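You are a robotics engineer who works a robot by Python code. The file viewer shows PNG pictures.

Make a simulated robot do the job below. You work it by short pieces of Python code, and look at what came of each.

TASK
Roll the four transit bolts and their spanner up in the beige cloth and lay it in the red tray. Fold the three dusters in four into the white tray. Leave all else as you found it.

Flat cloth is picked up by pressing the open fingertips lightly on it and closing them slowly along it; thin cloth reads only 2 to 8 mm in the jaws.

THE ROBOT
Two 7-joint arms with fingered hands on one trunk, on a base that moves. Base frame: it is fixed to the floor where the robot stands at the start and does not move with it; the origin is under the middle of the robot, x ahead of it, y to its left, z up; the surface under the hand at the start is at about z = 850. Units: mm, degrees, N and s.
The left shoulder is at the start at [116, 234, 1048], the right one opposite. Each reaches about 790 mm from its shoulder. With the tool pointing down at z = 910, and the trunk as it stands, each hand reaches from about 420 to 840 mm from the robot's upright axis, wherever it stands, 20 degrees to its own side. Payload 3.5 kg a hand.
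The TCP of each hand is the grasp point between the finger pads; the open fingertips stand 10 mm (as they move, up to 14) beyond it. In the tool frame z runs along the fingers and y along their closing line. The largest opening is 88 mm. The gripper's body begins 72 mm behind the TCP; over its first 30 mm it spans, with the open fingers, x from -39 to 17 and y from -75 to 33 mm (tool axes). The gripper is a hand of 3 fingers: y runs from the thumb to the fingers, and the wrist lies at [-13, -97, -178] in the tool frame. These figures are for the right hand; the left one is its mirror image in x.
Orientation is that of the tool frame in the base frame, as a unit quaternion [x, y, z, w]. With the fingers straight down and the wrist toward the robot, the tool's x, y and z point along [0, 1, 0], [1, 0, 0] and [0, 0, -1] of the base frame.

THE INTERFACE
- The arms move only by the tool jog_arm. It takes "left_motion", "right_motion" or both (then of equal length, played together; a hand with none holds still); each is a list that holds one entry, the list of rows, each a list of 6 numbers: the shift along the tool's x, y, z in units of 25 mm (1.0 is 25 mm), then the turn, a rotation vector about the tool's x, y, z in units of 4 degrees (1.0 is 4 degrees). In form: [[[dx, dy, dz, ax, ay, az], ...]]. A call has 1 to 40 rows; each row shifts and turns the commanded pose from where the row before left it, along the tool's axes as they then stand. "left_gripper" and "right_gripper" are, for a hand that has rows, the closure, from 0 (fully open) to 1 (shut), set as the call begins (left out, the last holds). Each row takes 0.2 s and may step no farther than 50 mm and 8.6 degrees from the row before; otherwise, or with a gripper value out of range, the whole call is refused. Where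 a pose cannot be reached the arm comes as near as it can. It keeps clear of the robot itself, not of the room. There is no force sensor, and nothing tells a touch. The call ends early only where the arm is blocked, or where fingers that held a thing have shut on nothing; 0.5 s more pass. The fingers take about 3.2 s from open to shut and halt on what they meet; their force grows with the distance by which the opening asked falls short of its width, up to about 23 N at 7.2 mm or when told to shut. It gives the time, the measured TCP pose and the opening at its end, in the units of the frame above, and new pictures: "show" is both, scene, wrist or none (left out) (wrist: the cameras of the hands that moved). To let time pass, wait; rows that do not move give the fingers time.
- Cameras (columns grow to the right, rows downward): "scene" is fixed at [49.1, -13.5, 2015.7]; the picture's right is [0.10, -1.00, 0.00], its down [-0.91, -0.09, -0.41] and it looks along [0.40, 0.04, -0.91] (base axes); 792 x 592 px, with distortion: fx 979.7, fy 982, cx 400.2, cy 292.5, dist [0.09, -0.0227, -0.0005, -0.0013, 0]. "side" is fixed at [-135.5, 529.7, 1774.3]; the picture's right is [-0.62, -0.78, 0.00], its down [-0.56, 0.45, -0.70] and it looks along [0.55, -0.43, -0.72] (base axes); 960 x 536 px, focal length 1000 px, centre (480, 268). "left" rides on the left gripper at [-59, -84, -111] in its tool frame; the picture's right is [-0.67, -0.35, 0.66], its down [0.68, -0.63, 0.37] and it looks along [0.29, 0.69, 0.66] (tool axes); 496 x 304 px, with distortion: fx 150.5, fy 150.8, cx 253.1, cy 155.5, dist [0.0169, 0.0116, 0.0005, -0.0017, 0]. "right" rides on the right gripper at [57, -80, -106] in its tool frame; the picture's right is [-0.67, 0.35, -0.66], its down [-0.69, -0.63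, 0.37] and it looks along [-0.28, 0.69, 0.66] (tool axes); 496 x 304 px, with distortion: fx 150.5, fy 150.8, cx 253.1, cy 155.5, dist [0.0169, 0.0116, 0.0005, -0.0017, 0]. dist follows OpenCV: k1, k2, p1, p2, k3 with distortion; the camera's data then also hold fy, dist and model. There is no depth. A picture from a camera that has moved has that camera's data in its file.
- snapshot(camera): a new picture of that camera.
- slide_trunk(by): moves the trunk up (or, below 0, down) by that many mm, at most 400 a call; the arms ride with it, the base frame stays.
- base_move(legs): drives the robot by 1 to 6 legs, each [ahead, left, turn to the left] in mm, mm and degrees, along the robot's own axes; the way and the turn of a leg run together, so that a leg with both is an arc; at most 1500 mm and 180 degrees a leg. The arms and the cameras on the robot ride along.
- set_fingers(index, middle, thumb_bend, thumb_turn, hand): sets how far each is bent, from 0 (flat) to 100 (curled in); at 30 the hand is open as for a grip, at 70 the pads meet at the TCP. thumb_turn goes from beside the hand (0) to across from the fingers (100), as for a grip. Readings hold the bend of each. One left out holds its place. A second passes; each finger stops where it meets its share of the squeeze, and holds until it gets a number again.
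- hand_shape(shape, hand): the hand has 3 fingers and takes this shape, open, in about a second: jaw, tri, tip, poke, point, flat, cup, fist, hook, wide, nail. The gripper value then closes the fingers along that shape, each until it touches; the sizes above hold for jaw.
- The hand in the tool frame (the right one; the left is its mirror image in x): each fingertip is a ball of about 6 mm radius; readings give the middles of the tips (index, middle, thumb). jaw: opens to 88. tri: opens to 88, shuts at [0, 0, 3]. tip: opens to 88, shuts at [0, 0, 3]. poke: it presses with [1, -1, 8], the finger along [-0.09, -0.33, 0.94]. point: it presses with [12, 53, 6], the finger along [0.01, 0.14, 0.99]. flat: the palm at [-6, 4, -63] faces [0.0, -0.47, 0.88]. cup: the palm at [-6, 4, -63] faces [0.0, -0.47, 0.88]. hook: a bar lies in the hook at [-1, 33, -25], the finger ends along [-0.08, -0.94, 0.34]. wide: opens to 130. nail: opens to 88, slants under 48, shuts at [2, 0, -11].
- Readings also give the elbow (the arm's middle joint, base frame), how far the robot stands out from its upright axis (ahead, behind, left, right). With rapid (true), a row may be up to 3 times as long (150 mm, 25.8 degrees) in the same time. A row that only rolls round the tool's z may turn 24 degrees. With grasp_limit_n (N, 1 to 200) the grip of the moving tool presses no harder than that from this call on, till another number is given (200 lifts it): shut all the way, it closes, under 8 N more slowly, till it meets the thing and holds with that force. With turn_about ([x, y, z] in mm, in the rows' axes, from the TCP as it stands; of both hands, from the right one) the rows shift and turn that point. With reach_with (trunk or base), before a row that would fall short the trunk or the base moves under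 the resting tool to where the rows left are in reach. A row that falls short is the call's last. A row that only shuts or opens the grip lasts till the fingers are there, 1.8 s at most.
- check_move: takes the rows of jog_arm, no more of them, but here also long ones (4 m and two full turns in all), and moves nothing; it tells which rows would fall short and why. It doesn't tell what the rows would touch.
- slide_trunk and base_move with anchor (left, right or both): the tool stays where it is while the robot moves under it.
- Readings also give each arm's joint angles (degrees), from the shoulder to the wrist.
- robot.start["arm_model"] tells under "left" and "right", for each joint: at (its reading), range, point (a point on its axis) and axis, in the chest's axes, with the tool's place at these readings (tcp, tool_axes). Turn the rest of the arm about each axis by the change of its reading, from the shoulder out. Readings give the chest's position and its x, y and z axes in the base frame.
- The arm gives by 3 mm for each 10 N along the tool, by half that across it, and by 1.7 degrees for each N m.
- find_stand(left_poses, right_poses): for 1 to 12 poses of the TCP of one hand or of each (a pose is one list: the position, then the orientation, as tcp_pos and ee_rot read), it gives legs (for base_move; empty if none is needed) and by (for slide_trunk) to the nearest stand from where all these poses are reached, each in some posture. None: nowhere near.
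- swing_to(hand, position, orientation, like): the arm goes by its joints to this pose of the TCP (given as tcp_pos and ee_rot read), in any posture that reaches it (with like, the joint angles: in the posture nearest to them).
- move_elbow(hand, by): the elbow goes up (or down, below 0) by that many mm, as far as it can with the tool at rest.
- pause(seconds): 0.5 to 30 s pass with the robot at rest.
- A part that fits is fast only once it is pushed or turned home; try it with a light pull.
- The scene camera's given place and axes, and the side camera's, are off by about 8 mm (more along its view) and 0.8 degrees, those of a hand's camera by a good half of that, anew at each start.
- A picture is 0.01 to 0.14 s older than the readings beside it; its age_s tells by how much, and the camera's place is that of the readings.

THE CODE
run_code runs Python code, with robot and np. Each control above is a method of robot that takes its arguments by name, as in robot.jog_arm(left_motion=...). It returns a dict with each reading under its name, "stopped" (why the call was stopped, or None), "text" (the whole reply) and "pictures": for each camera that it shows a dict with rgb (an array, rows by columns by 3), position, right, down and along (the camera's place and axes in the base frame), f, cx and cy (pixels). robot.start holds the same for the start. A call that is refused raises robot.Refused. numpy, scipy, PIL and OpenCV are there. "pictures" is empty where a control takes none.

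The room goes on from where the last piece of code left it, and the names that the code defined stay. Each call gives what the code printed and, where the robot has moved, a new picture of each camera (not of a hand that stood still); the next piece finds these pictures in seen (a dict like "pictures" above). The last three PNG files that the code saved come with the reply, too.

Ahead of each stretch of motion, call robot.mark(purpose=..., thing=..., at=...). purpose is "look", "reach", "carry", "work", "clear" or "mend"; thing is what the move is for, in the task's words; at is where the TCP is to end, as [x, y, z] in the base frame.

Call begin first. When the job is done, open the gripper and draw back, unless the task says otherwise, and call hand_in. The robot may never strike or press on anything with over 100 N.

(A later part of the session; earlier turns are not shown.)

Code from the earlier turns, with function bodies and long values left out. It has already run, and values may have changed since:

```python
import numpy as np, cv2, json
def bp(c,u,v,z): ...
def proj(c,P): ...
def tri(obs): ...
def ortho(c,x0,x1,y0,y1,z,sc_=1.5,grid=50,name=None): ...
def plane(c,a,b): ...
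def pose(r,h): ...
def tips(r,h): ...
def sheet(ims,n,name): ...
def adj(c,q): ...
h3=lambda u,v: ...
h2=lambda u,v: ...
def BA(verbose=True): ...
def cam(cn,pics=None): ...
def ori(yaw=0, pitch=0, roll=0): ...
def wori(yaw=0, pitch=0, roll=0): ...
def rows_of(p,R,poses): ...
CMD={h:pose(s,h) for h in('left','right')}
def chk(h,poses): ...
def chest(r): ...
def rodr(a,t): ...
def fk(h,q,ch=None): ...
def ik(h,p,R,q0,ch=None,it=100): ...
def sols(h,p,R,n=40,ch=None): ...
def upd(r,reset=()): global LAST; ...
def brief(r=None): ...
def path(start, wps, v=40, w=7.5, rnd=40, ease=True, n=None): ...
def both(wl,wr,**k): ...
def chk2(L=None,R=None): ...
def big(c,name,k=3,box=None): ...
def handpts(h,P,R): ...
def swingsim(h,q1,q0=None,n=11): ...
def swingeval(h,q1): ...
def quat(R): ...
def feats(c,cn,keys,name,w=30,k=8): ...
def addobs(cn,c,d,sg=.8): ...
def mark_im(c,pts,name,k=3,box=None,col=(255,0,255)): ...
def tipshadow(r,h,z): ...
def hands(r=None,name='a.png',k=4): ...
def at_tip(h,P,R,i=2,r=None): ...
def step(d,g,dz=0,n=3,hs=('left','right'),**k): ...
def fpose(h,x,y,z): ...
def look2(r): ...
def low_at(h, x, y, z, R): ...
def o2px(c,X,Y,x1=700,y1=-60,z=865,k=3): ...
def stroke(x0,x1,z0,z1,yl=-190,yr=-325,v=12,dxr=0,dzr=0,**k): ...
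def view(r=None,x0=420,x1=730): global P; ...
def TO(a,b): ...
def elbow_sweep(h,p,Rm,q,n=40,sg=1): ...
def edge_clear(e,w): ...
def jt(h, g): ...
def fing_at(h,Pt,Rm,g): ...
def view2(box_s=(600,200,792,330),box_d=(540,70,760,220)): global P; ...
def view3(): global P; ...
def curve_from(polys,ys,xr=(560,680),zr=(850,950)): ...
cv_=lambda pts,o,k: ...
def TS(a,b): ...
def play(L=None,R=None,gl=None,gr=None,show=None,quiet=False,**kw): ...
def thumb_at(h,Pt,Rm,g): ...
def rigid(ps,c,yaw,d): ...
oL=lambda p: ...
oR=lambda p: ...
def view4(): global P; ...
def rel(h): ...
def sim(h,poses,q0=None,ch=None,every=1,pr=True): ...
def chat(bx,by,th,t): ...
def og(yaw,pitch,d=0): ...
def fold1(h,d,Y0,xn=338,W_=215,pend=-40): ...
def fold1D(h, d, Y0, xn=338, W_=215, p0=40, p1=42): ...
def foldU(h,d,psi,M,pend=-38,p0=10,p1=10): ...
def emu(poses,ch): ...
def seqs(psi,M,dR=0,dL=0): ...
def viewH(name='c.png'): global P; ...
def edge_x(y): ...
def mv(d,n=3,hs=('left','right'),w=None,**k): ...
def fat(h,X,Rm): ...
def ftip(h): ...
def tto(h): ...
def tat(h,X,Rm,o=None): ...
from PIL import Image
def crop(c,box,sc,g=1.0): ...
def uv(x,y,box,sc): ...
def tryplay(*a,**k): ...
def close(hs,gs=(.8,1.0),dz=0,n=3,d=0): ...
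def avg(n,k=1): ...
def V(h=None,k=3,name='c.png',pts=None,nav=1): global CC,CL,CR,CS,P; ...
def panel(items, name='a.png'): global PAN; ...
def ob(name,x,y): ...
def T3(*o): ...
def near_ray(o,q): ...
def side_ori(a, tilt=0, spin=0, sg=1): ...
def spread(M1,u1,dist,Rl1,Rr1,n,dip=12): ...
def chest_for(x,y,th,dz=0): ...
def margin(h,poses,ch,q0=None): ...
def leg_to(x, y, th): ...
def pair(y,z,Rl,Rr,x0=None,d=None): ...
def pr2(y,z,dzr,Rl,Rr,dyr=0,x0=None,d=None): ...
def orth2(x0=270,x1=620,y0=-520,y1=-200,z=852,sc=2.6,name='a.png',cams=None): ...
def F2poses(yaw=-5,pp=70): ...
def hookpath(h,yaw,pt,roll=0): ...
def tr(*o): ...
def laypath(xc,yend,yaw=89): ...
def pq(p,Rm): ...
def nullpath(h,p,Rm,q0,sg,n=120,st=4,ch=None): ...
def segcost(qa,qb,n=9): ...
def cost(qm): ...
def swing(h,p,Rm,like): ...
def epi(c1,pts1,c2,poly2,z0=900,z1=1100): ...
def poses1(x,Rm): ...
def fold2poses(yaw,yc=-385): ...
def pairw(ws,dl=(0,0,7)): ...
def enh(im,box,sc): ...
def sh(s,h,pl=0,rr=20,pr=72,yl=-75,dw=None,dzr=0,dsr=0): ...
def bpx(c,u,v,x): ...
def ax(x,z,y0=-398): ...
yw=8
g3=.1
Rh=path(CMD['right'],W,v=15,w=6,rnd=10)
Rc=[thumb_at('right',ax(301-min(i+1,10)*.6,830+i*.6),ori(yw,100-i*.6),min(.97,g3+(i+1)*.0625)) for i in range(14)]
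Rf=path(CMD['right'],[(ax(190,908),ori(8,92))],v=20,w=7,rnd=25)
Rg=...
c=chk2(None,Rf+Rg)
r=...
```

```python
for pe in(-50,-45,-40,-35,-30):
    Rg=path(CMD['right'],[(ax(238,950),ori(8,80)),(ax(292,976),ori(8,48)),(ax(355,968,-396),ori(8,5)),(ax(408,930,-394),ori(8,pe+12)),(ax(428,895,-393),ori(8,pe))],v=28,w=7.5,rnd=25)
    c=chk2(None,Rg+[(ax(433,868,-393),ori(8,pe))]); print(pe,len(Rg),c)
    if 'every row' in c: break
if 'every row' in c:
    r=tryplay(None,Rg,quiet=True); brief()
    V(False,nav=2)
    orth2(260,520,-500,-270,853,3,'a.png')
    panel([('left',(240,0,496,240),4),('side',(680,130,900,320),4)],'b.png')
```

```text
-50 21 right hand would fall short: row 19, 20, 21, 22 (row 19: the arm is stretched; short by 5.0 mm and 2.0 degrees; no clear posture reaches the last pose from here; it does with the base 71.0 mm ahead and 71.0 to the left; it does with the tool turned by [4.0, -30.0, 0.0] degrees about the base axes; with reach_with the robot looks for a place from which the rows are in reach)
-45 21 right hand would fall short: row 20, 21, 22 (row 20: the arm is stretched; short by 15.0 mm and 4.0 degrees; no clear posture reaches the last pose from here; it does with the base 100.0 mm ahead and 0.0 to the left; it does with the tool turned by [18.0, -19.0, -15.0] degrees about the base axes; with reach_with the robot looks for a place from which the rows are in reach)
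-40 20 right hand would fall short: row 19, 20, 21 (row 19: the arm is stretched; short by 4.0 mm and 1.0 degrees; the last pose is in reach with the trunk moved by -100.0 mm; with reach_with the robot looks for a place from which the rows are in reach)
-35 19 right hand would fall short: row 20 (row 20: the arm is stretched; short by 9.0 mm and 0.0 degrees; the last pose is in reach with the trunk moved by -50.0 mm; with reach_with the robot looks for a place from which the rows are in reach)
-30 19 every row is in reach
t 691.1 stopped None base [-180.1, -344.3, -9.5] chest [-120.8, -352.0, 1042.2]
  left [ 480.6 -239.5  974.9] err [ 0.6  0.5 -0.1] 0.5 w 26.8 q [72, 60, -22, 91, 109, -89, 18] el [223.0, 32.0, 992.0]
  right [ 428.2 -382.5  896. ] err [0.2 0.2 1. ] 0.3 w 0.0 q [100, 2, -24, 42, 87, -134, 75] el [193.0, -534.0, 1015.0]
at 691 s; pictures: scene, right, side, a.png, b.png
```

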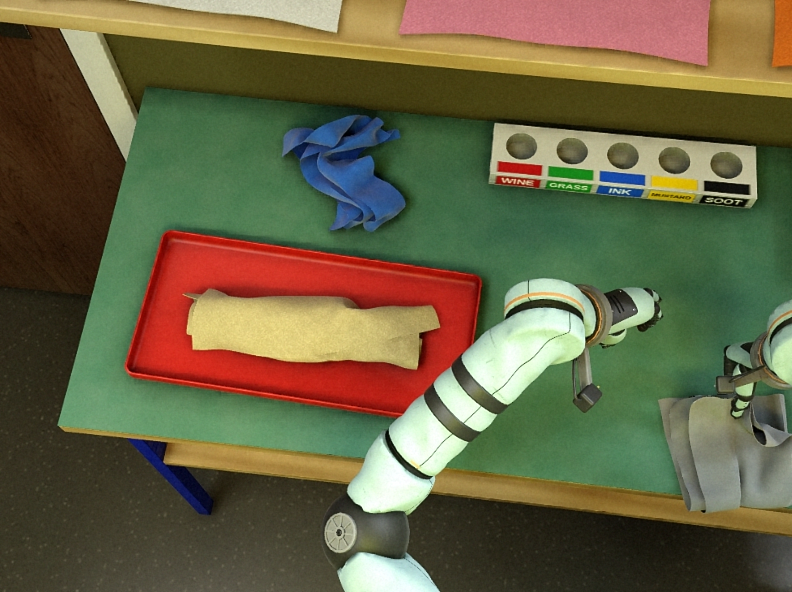

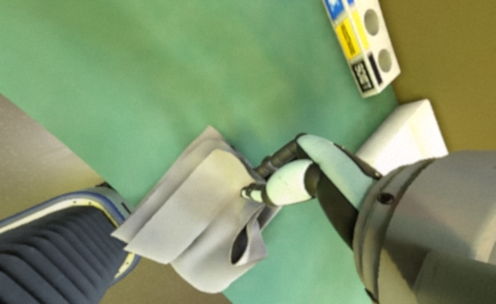

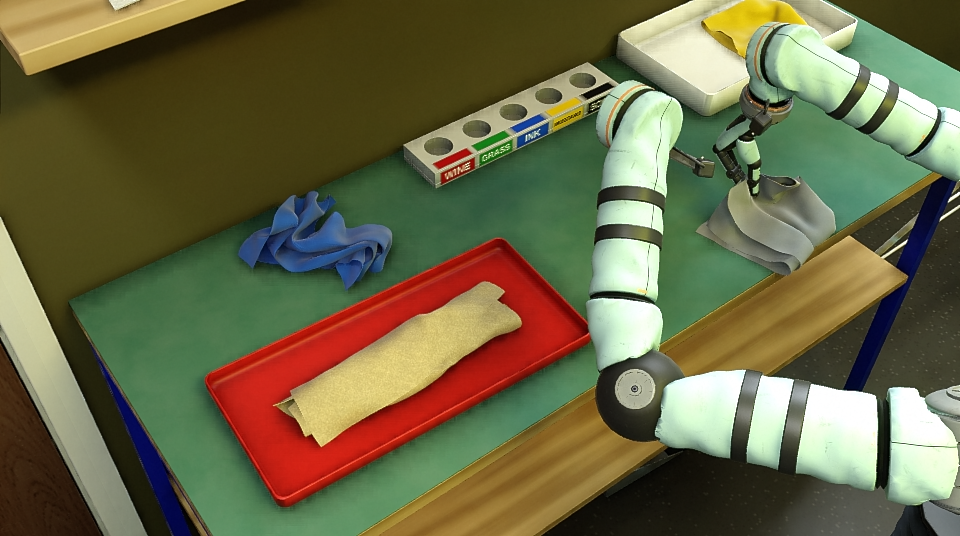

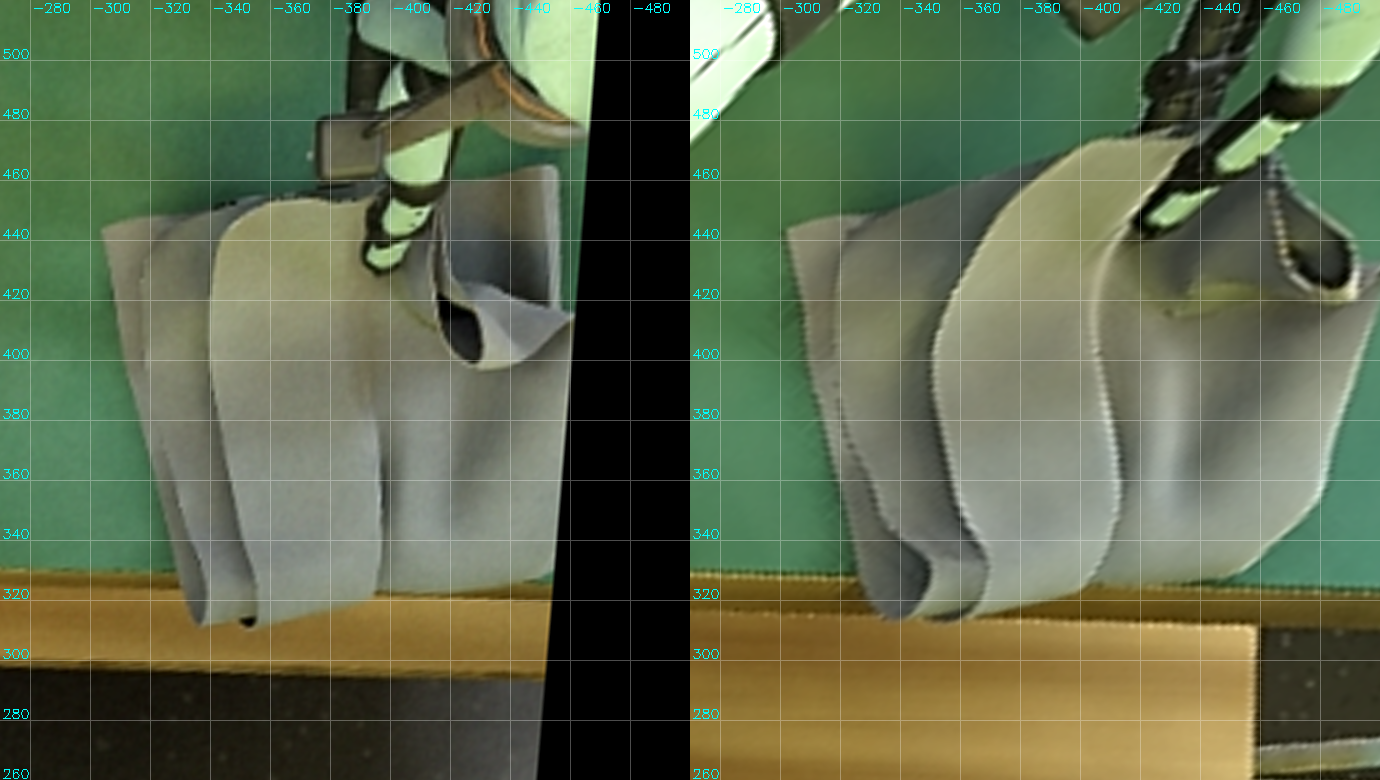

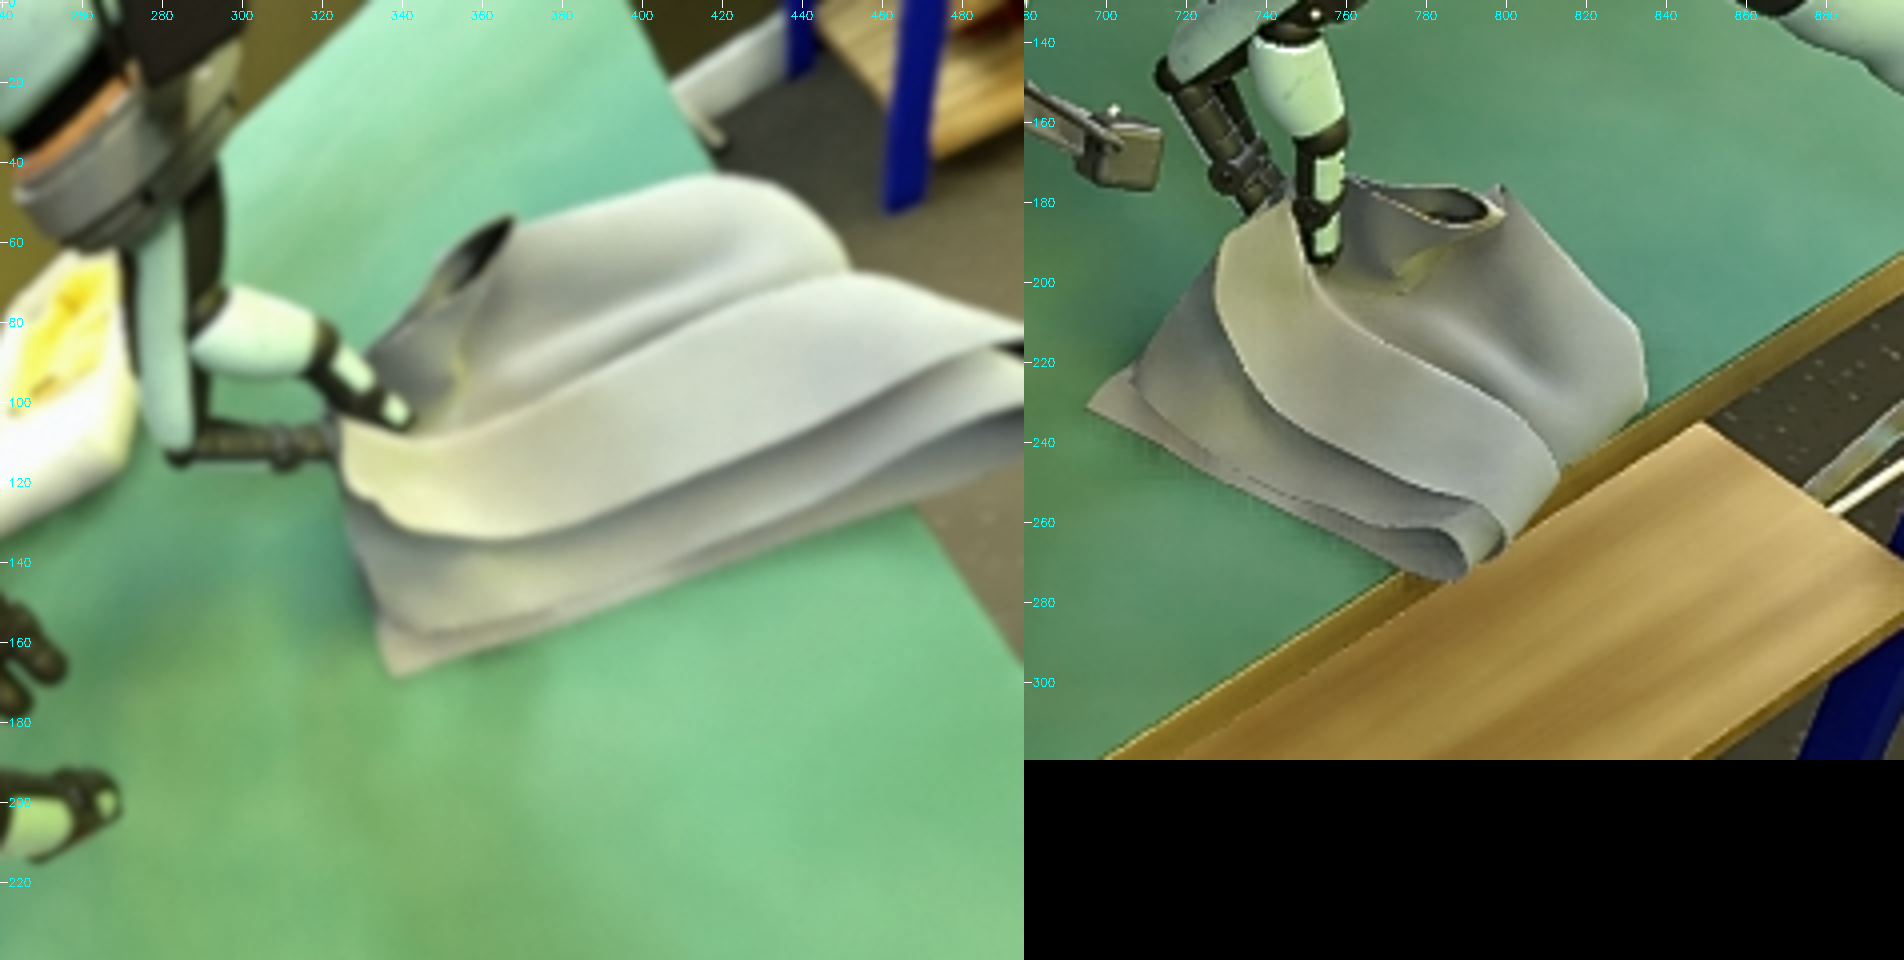

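```python
R1=path(CMD['right'],[((433,-385,874),ori(8,-25))],v=10,n=3)
r=tryplay(None,R1,quiet=True); th=tips(r,'right')[2]; print(tips(r,'right'))
R2=[thumb_at('right',th+np.array([0,0,-4])*(i+1)/7,ori(8,-25+(i+1)*3.2),max(.56,1-(i+1)*.0625)) for i in range(7)]
c=chk2(None,R2); print(c)
if 'every row' in c:
    r=tryplay(None,R2,gr=.56,quiet=True); brief(); print(tips(r,'right'))
    V(False,nav=2)
    orth2(260,520,-500,-270,858,3,'a.png')
    panel([('left',(280,0,496,200),4),('side',(680,130,860,290),4),('right',(150,120,300,300),3)],'b.png')
```

```text
[[ 433.8 -378.6  870.2]
 [ 433.7 -395.1  870.7]
 [ 427.  -385.7  874.7]]
every row is in reach
t 695.4 stopped None base [-180.1, -344.3, -9.5] chest [-121.1, -352.1, 1042.6]
  left [ 480.6 -239.4  974.9] err [ 0.6  0.6 -0.1] 0.5 w 26.8 q [72, 60, -22, 91, 109, -89, 18] el [223.0, 32.0, 992.0]
  right [ 452.5 -382.1  872.2] err [0.4 0.  0.2] 0.3 w 37.7 q [85, 13, -37, 75, 67, -110, 75] el [183.0, -603.0, 946.0]
[[ 477.7 -373.4  866.9]
 [ 477.8 -387.6  867.4]
 [ 426.8 -386.1  870.1]]
at 695 s; pictures: scene, right, side, a.png
```

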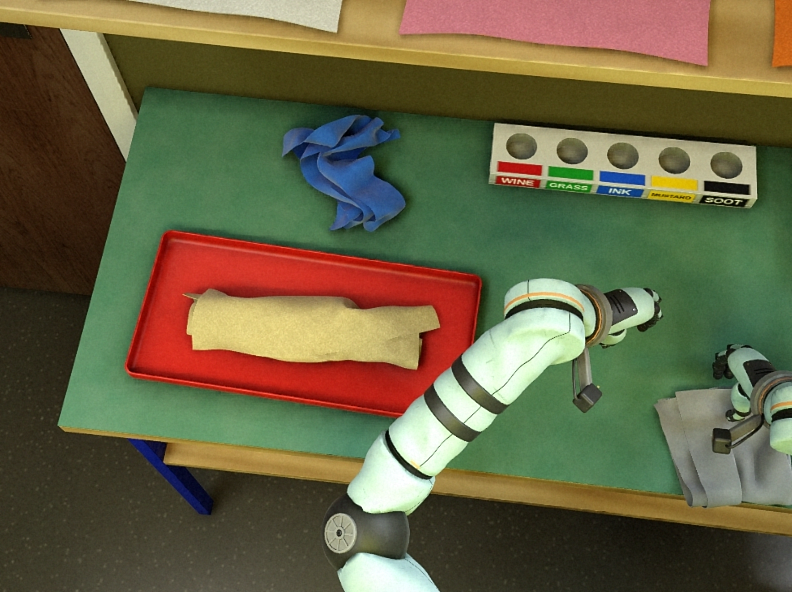

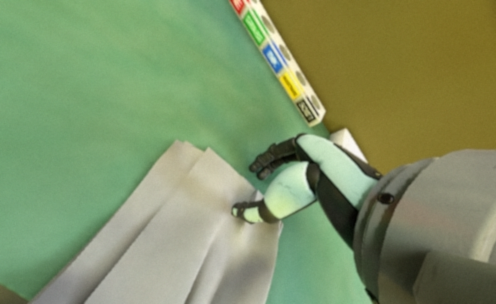

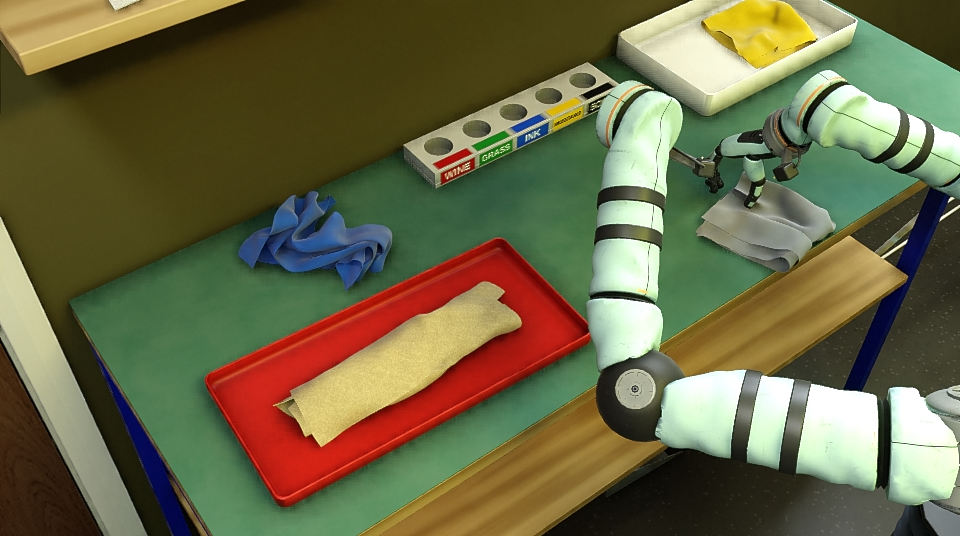

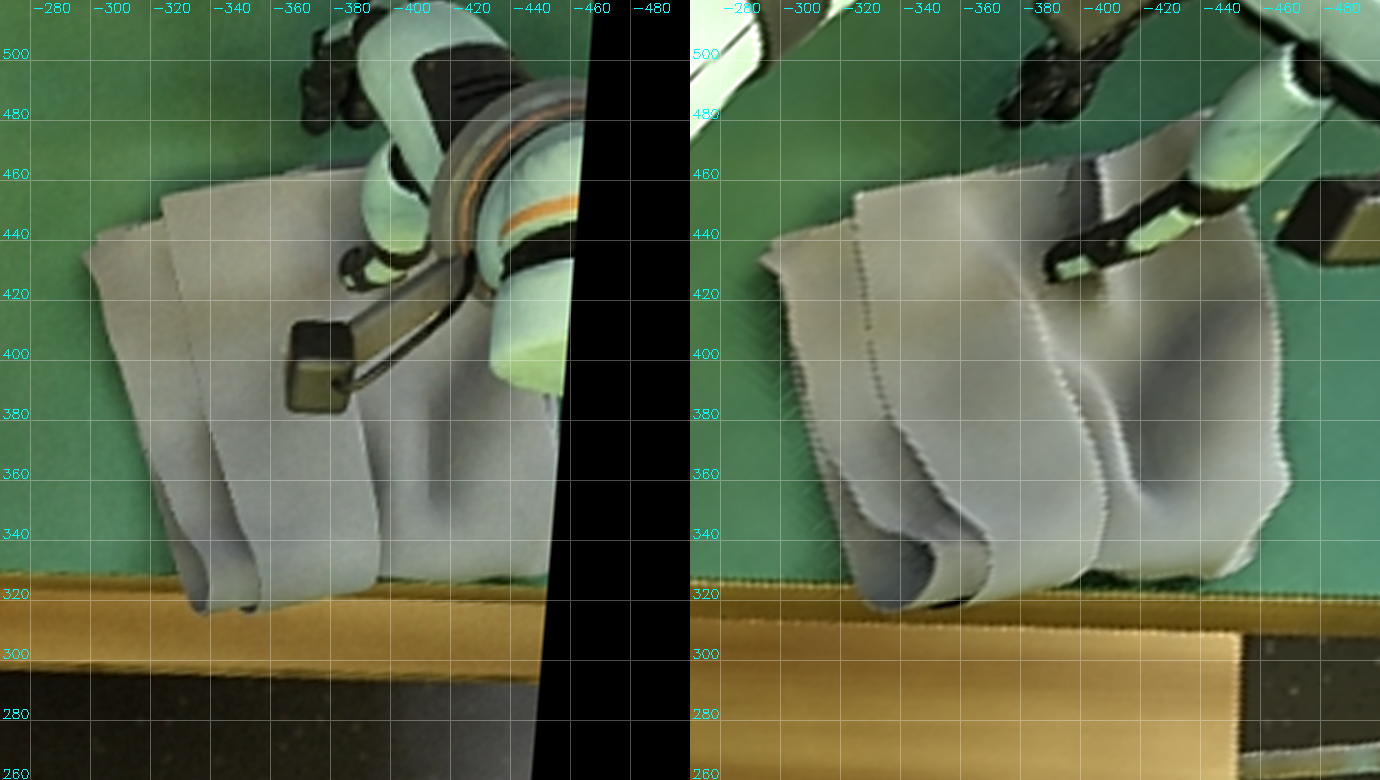

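```python
robot.mark(purpose='reach',thing='grey duster folded in four, by its fold',at=[346,-378,864])
R1=path(CMD['right'],[((458,-382,905),ori(8,-2)),((390,-380,925),ori(7,6)),((345,-378,903),ori(6,10))],v=26,w=6,rnd=22)
c=chk2(None,R1); print(c)
if 'every row' in c:
    r=tryplay(None,R1,gr=.3,quiet=True); brief(); print(tips(r,'right'))
    V(False,nav=3)
    orth2(260,520,-500,-270,858,3,'a.png',cams=(CC,CR))
    panel([('left',(280,0,496,200),4),('right',(100,80,330,304),4)],'b.png')
```

```text
every row is in reach
t 697.4 stopped None base [-180.1, -344.3, -9.5] chest [-121.6, -352.2, 1042.6]
  left [ 480.5 -239.4  975. ] err [0.5 0.6 0. ] 0.5 w 26.8 q [72, 60, -22, 91, 109, -89, 18] el [223.0, 32.0, 992.0]
  right [ 345.9 -378.   902.9] err [ 0.9  0.  -0.1] 0.3 w 63.4 q [75, 16, -40, 113, 70, -134, 104] el [161.0, -634.0, 901.0]
[[ 381.2 -368.6  905.1]
 [ 382.3 -382.7  906.4]
 [ 309.8 -381.7  893.8]]
at 697 s; pictures: scene, right, side, a.png, b.png
```

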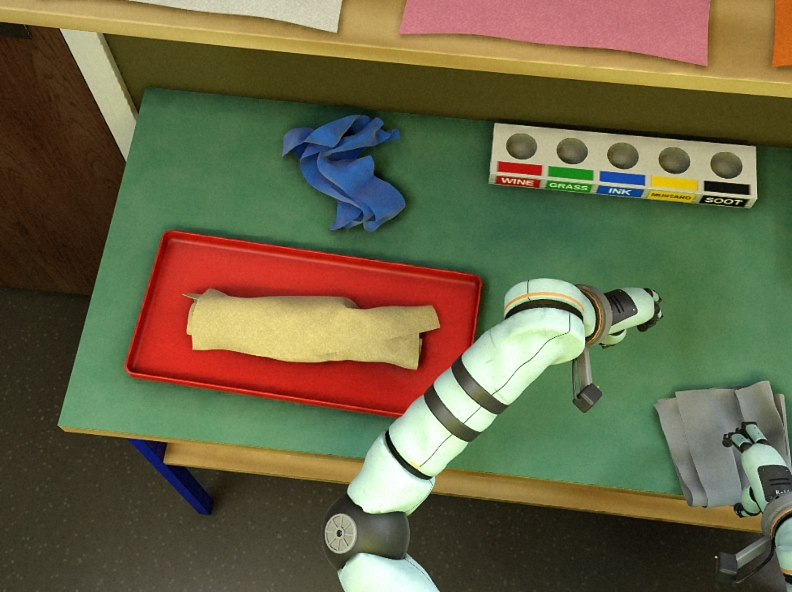

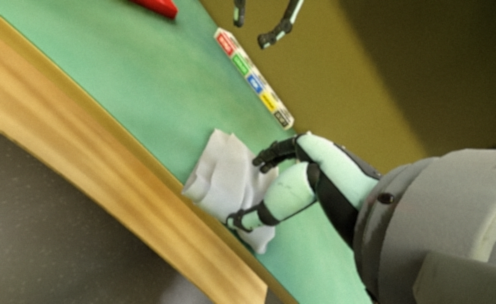

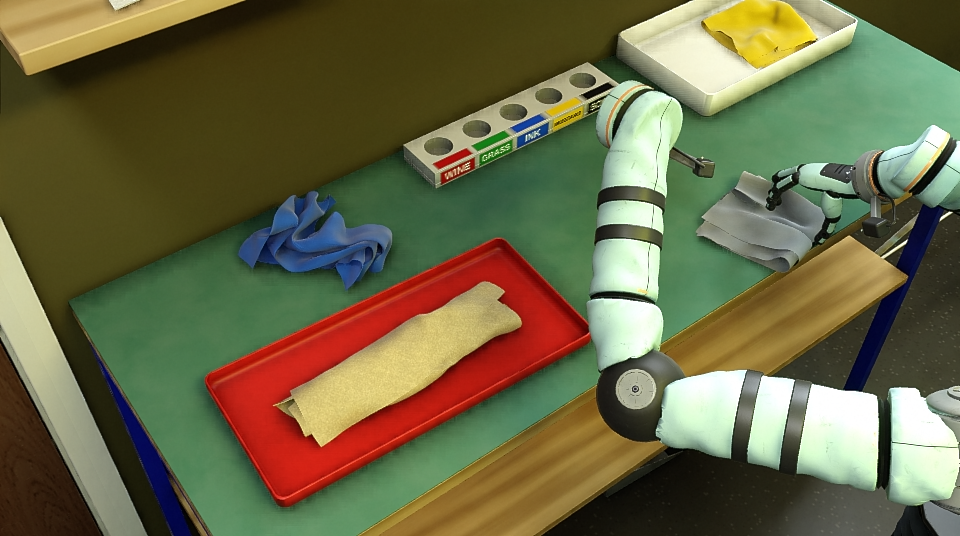

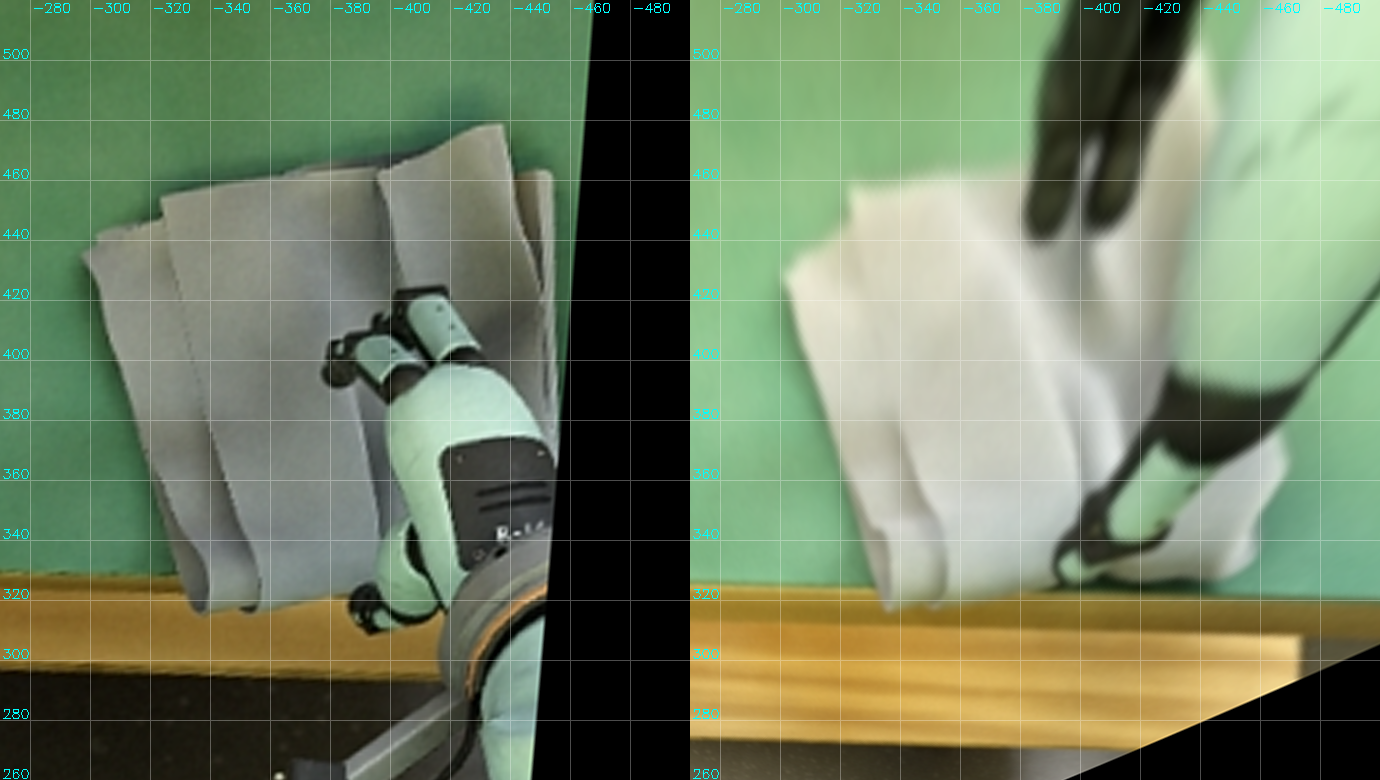

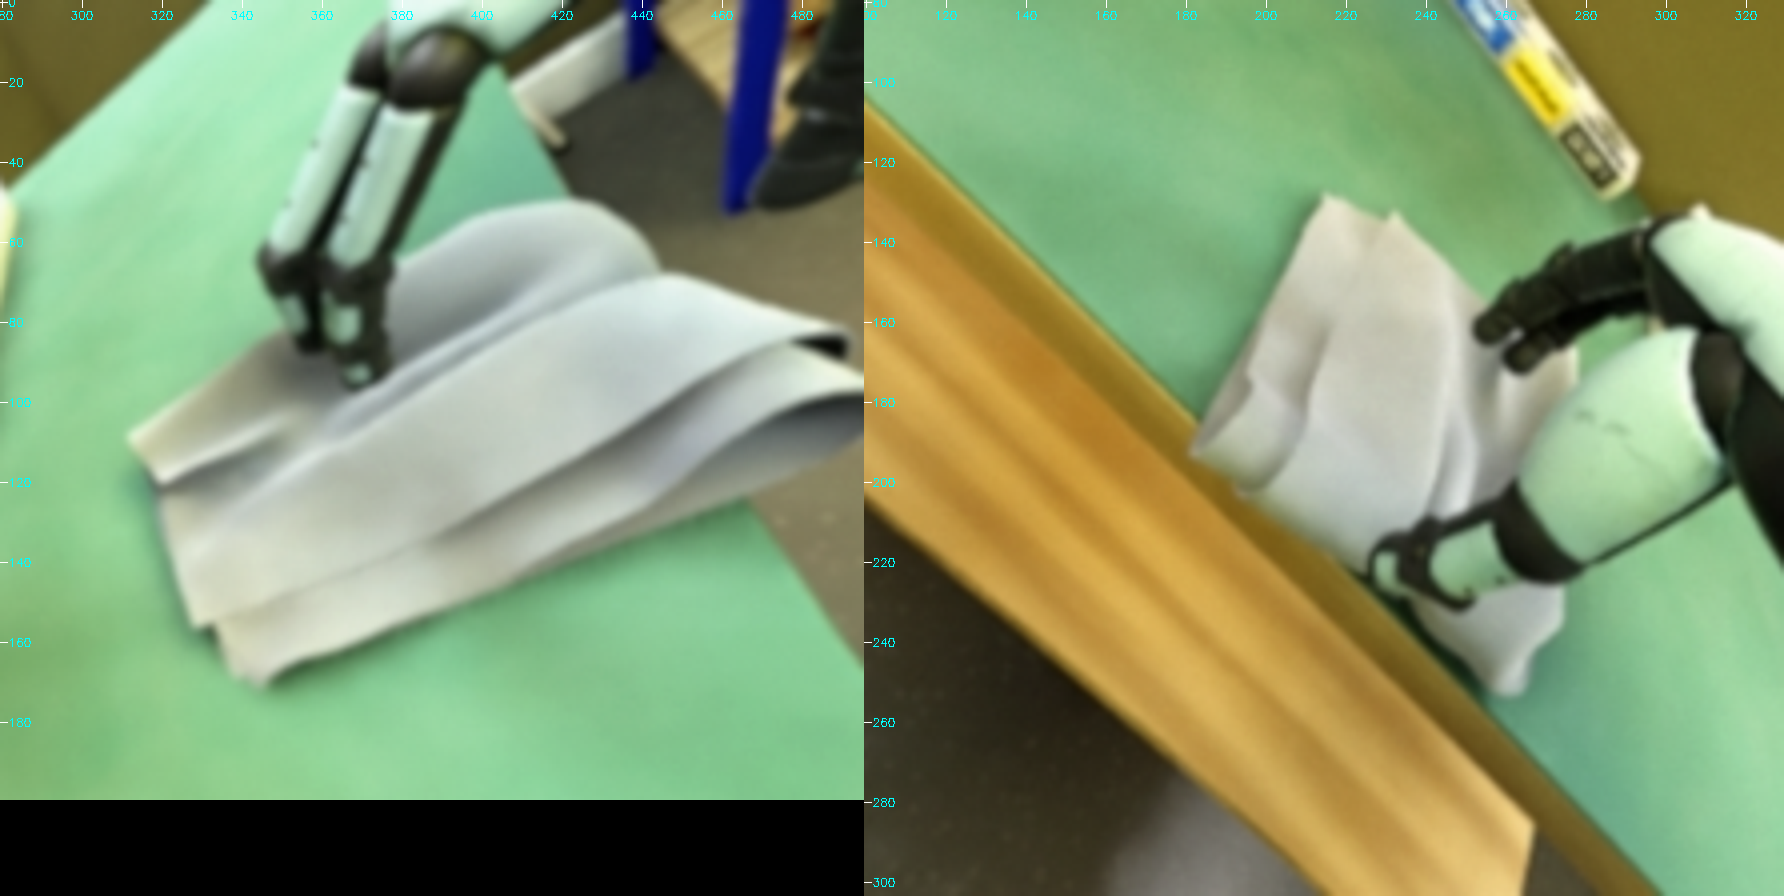

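```python
def pk(xt,zt,pt,g,y=-381): return thumb_at('right',(xt,y+(xt-320)*.105,zt),ori(6,pt),g)
R1=path(CMD['right'],[pk(306,853,10,.3)],v=16,n=4)
r=tryplay(None,R1,quiet=True); print(tips(r,'right'))
R2=[]
n=8
for i in range(n):
    u=(i+1)/n; g=.3+.0625*(i+1); gap=88*(1-g)+12
    zt=853+4.5*min(1,u*1.6); xt=306+24*u
    pt=np.degrees(np.arcsin(min(.5,(866.5-zt)/gap)))+1
    R2.append(pk(xt,zt,pt,g))
print([np.round(p+R_@jt('right',.3+.0625*(i+1))[0]).tolist() for i,(p,R_) in enumerate(R2)])
r=tryplay(None,R2,gr=.8,quiet=True); brief(); print(tips(r,'right'))
V(False,nav=2)
panel([('left',(280,0,496,200),4),('right',(100,80,330,304),4)],'b.png')
```

```text
[[ 377.3 -369.   864. ]
 [ 378.4 -383.1  865.3]
 [ 305.9 -382.   852.8]]
[[375.0, -370.0, 867.0], [373.0, -370.0, 867.0], [370.0, -371.0, 867.0], [368.0, -371.0, 867.0], [365.0, -371.0, 867.0], [363.0, -371.0, 866.0], [360.0, -372.0, 866.0], [358.0, -372.0, 866.0]]
t 700.7 stopped None base [-180.1, -344.3, -9.5] chest [-121.4, -352.4, 1042.2]
  left [ 480.5 -239.4  975. ] err [0.5 0.6 0. ] 0.5 w 26.8 q [72, 60, -22, 91, 109, -89, 18] el [223.0, 32.0, 992.0]
  right [ 343.9 -378.   864.5] err [ 0.8  0.6 -0.1] 0.3 w 12.7 q [69, 20, -49, 117, 50, -120, 100] el [142.0, -658.0, 876.0]
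[[ 351.8 -371.9  865.7]
 [ 355.7 -385.6  866.6]
 [ 334.6 -379.8  860.5]]
at 701 s; pictures: scene, right, side, b.png
```

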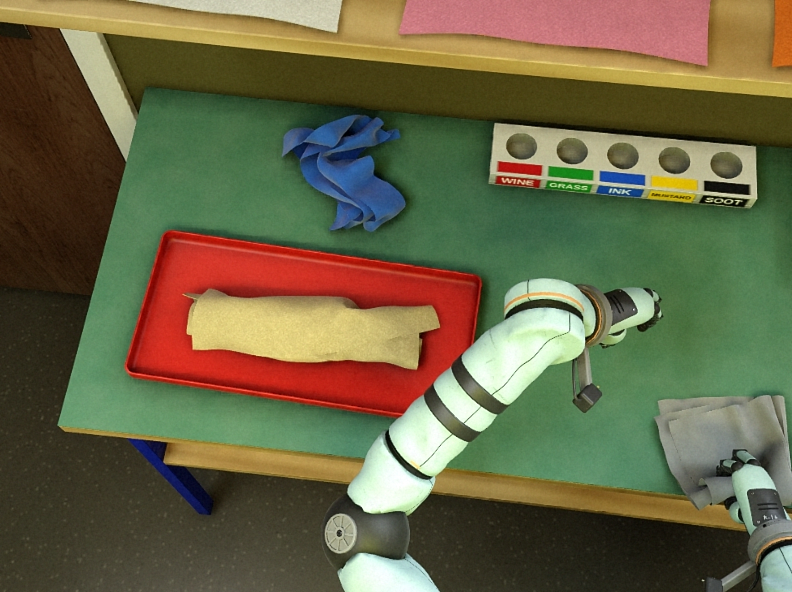

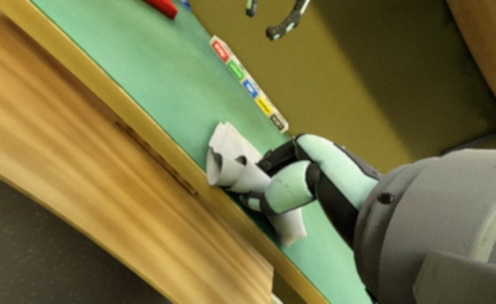

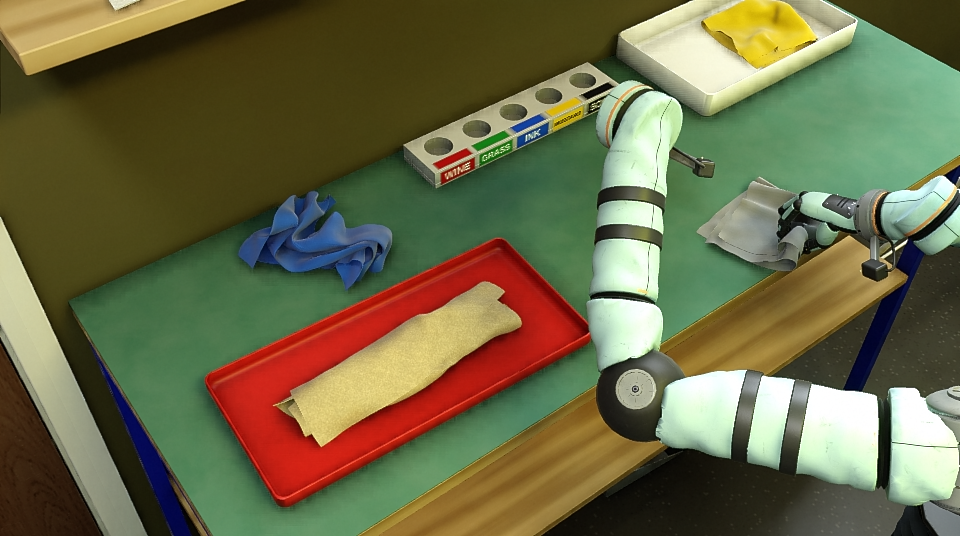

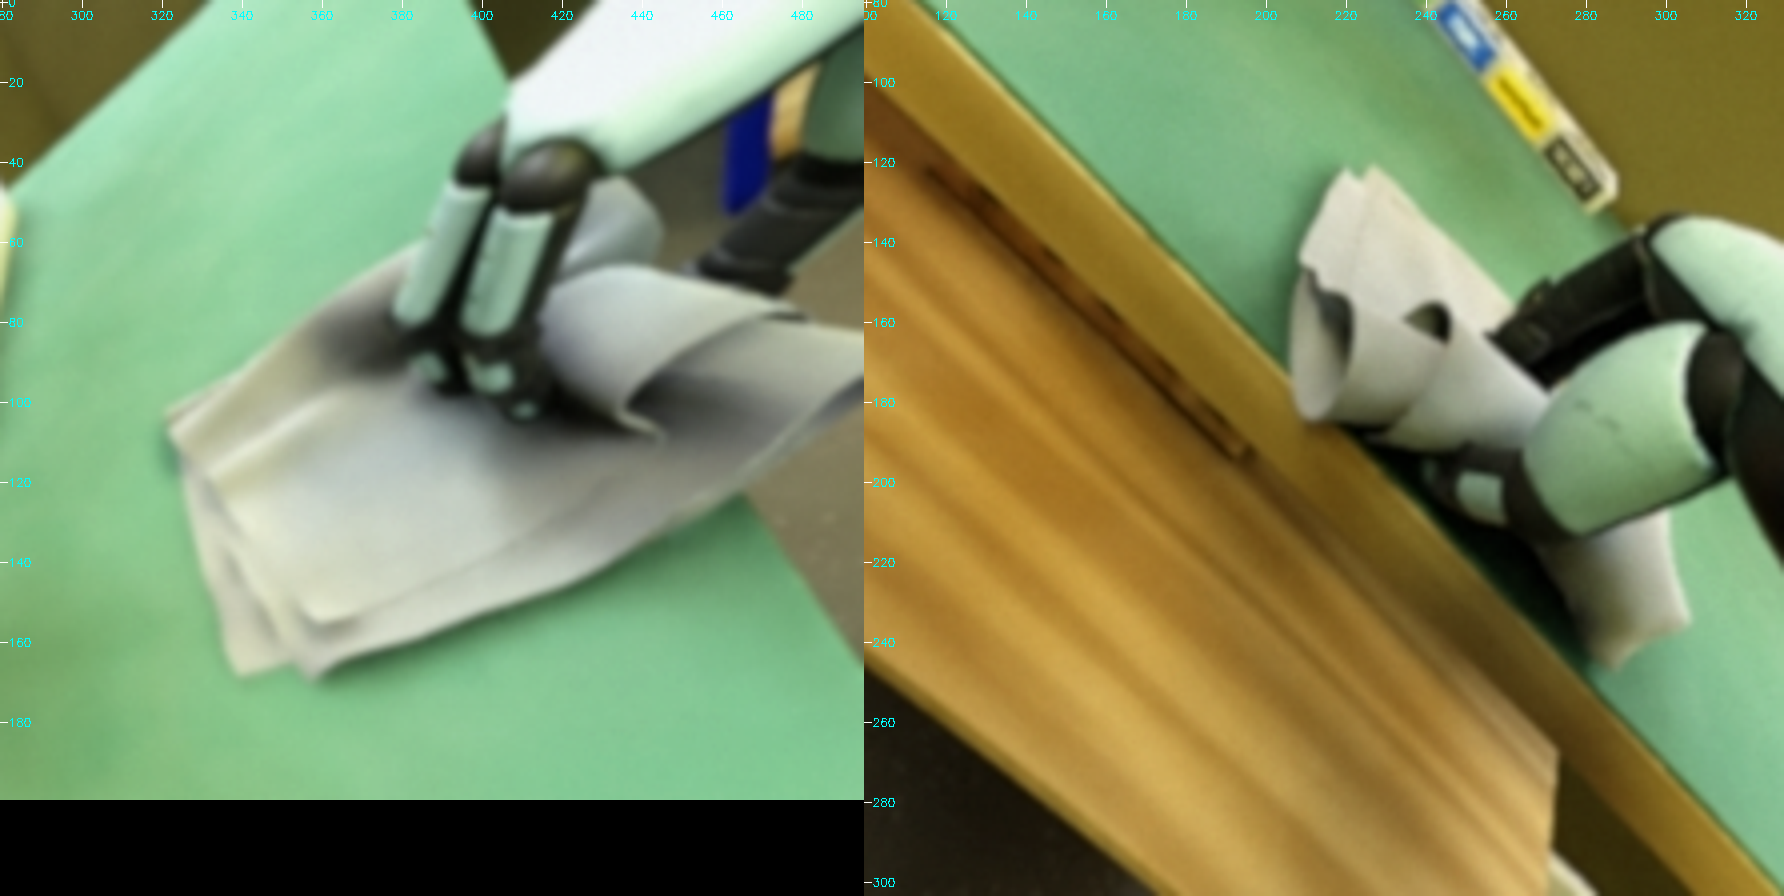

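```python
R2=[(np.array(p,float),ori(6,a)) for p,a in[((345.5,-377.6,865),23),((347,-377.4,865.5),27),((347.5,-377.4,866),29),((347.5,-377.4,866),29)]]
r=tryplay(None,R2,gr=1.0,quiet=True); brief(); print(tips(r,'right'))
robot.mark(purpose='carry',thing='grey duster folded in four, to the white tray',at=[698,-635,872])
R3=path(CMD['right'],[((352,-377,895),ori(6,27)),((400,-375,985),ori(10,15)),((430,-375,1030),ori(15,10))],v=24,w=6,rnd=25)
c=chk2(None,R3); print(c)
if 'every row' in c:
    r=tryplay(None,R3,quiet=True); brief()
    V(False,nav=2)
    panel([('left',(240,0,496,200),4),('right',(100,80,330,304),4)],'b.png')
```

```text
t 702.1 stopped None base [-180.1, -344.3, -9.5] chest [-121.5, -352.4, 1042.2]
  left [ 480.5 -239.5  975. ] err [0.5 0.5 0. ] 0.5 w 26.8 q [72, 60, -22, 91, 109, -89, 18] el [223.0, 32.0, 992.0]
  right [ 348.5 -377.3  865.8] err [ 1.   0.1 -0.2] 0.3 w 2.6 q [68, 23, -55, 120, 35, -112, 101] el [135.0, -672.0, 872.0]
[[ 353.7 -372.7  866.2]
 [ 356.4 -385.5  866.2]
 [ 342.8 -377.4  861. ]]
every row is in reach
t 704.4 stopped None base [-180.1, -344.3, -9.5] chest [-121.1, -352.2, 1042.4]
  left [ 480.5 -239.5  974.9] err [ 0.5  0.5 -0.1] 0.5 w 26.8 q [72, 60, -22, 91, 109, -89, 18] el [223.0, 32.0, 992.0]
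  right [ 430.4 -374.4 1030.8] err [0.4 0.6 0.8] 0.3 w 1.6 q [96, 18, -31, 87, 77, -118, 78] el [198.0, -616.0, 1012.0]
at 706 s; pictures: scene, right, side, b.png
```

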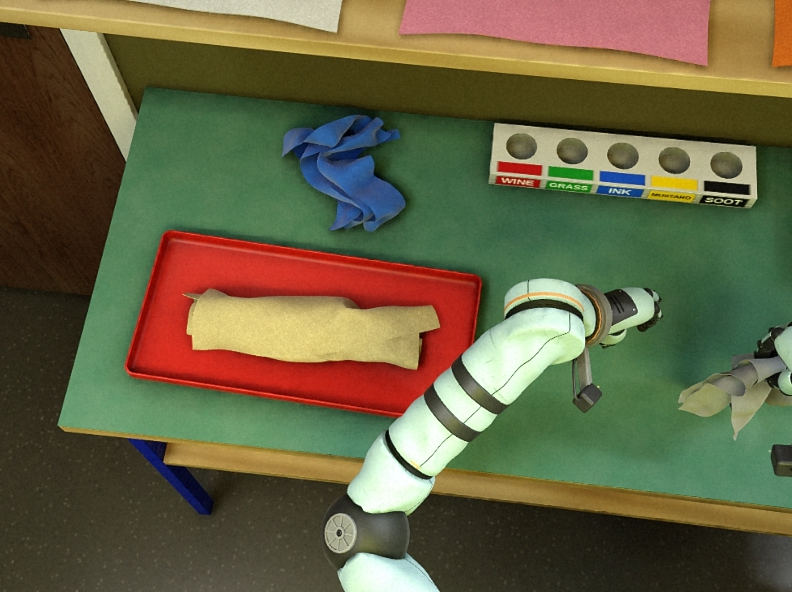

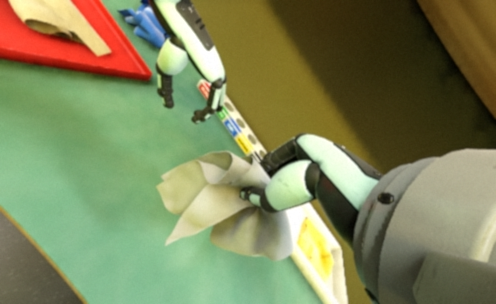

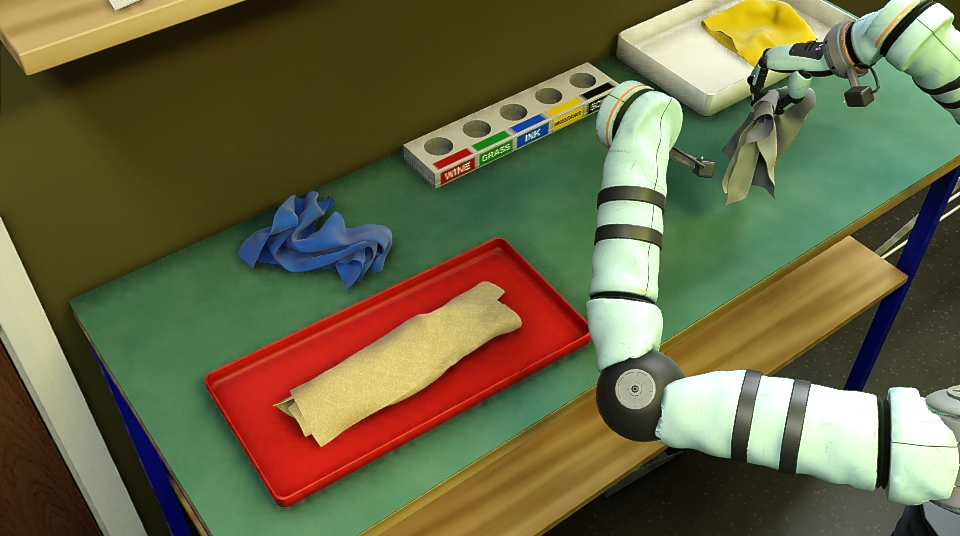

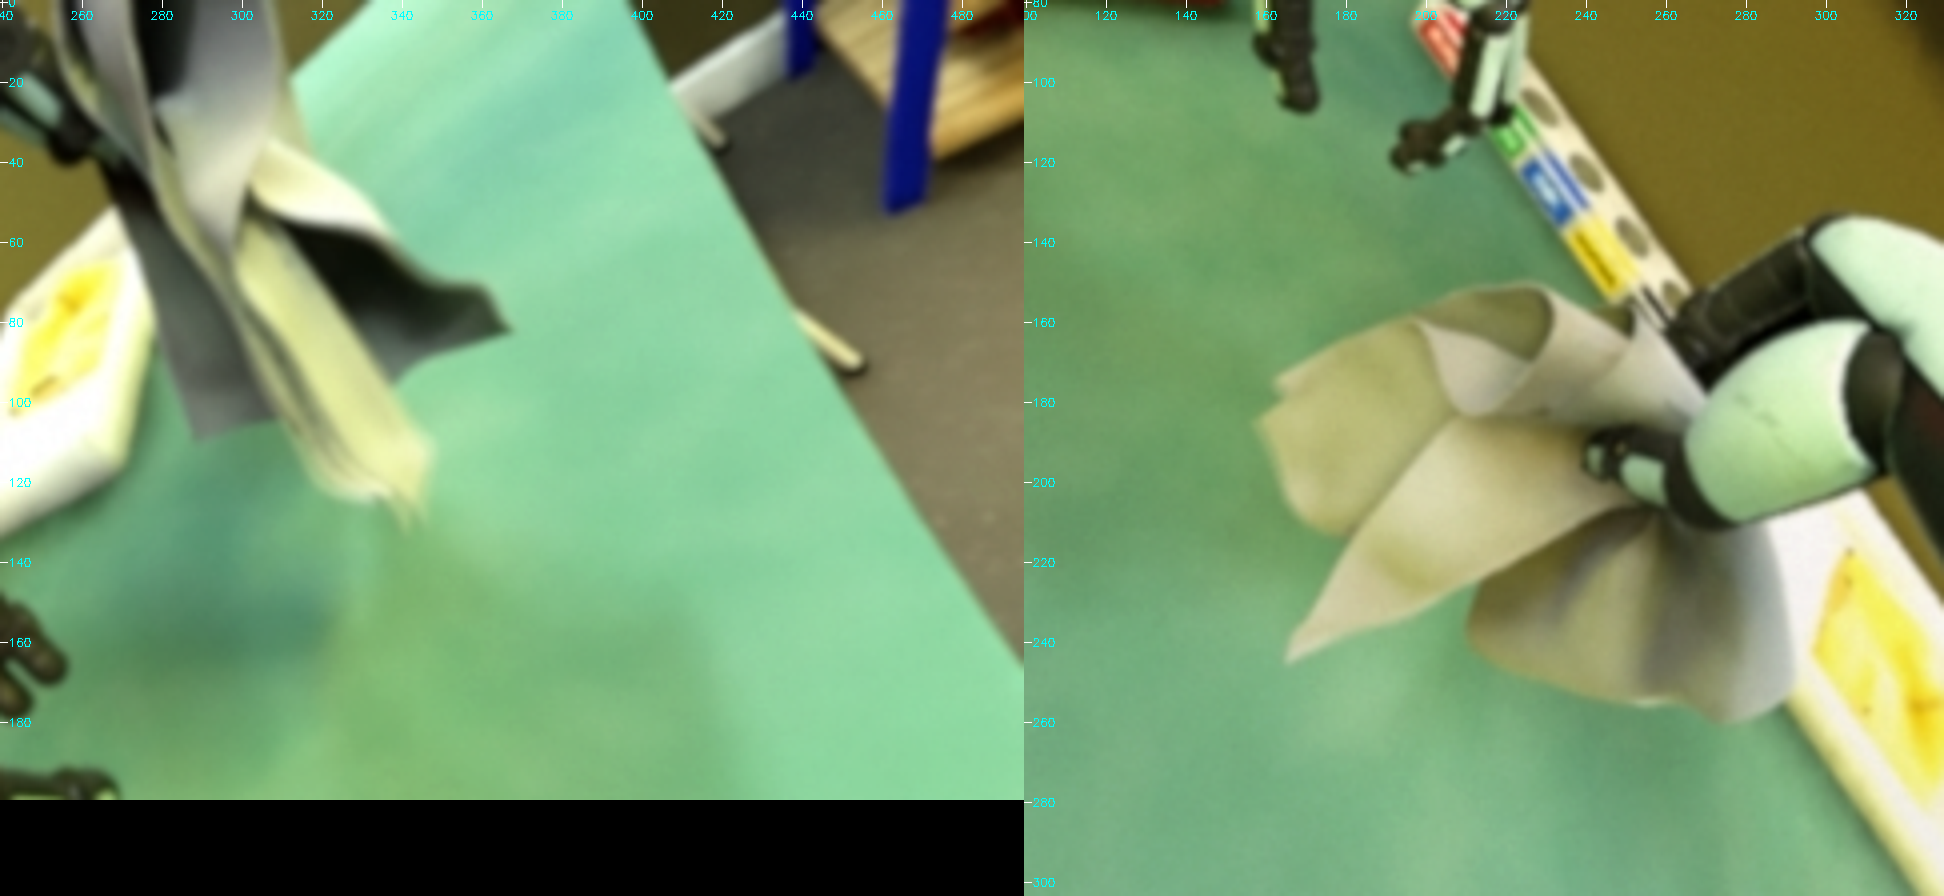

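```python
Image.fromarray(ortho(CS,560,860,-900,-440,858,sc_=2.6,grid=20)).save('a.png')
for u,v in[(702,21),(749,0),(761,68),(816,42)]: print(bp(CS,u,v,862).round())
```

```text
[ 788. -685.  862.]
[ 783. -800.  862.]
[ 634. -656.  862.]
[ 628. -786.  862.]
at 706 s; pictures: a.png
```

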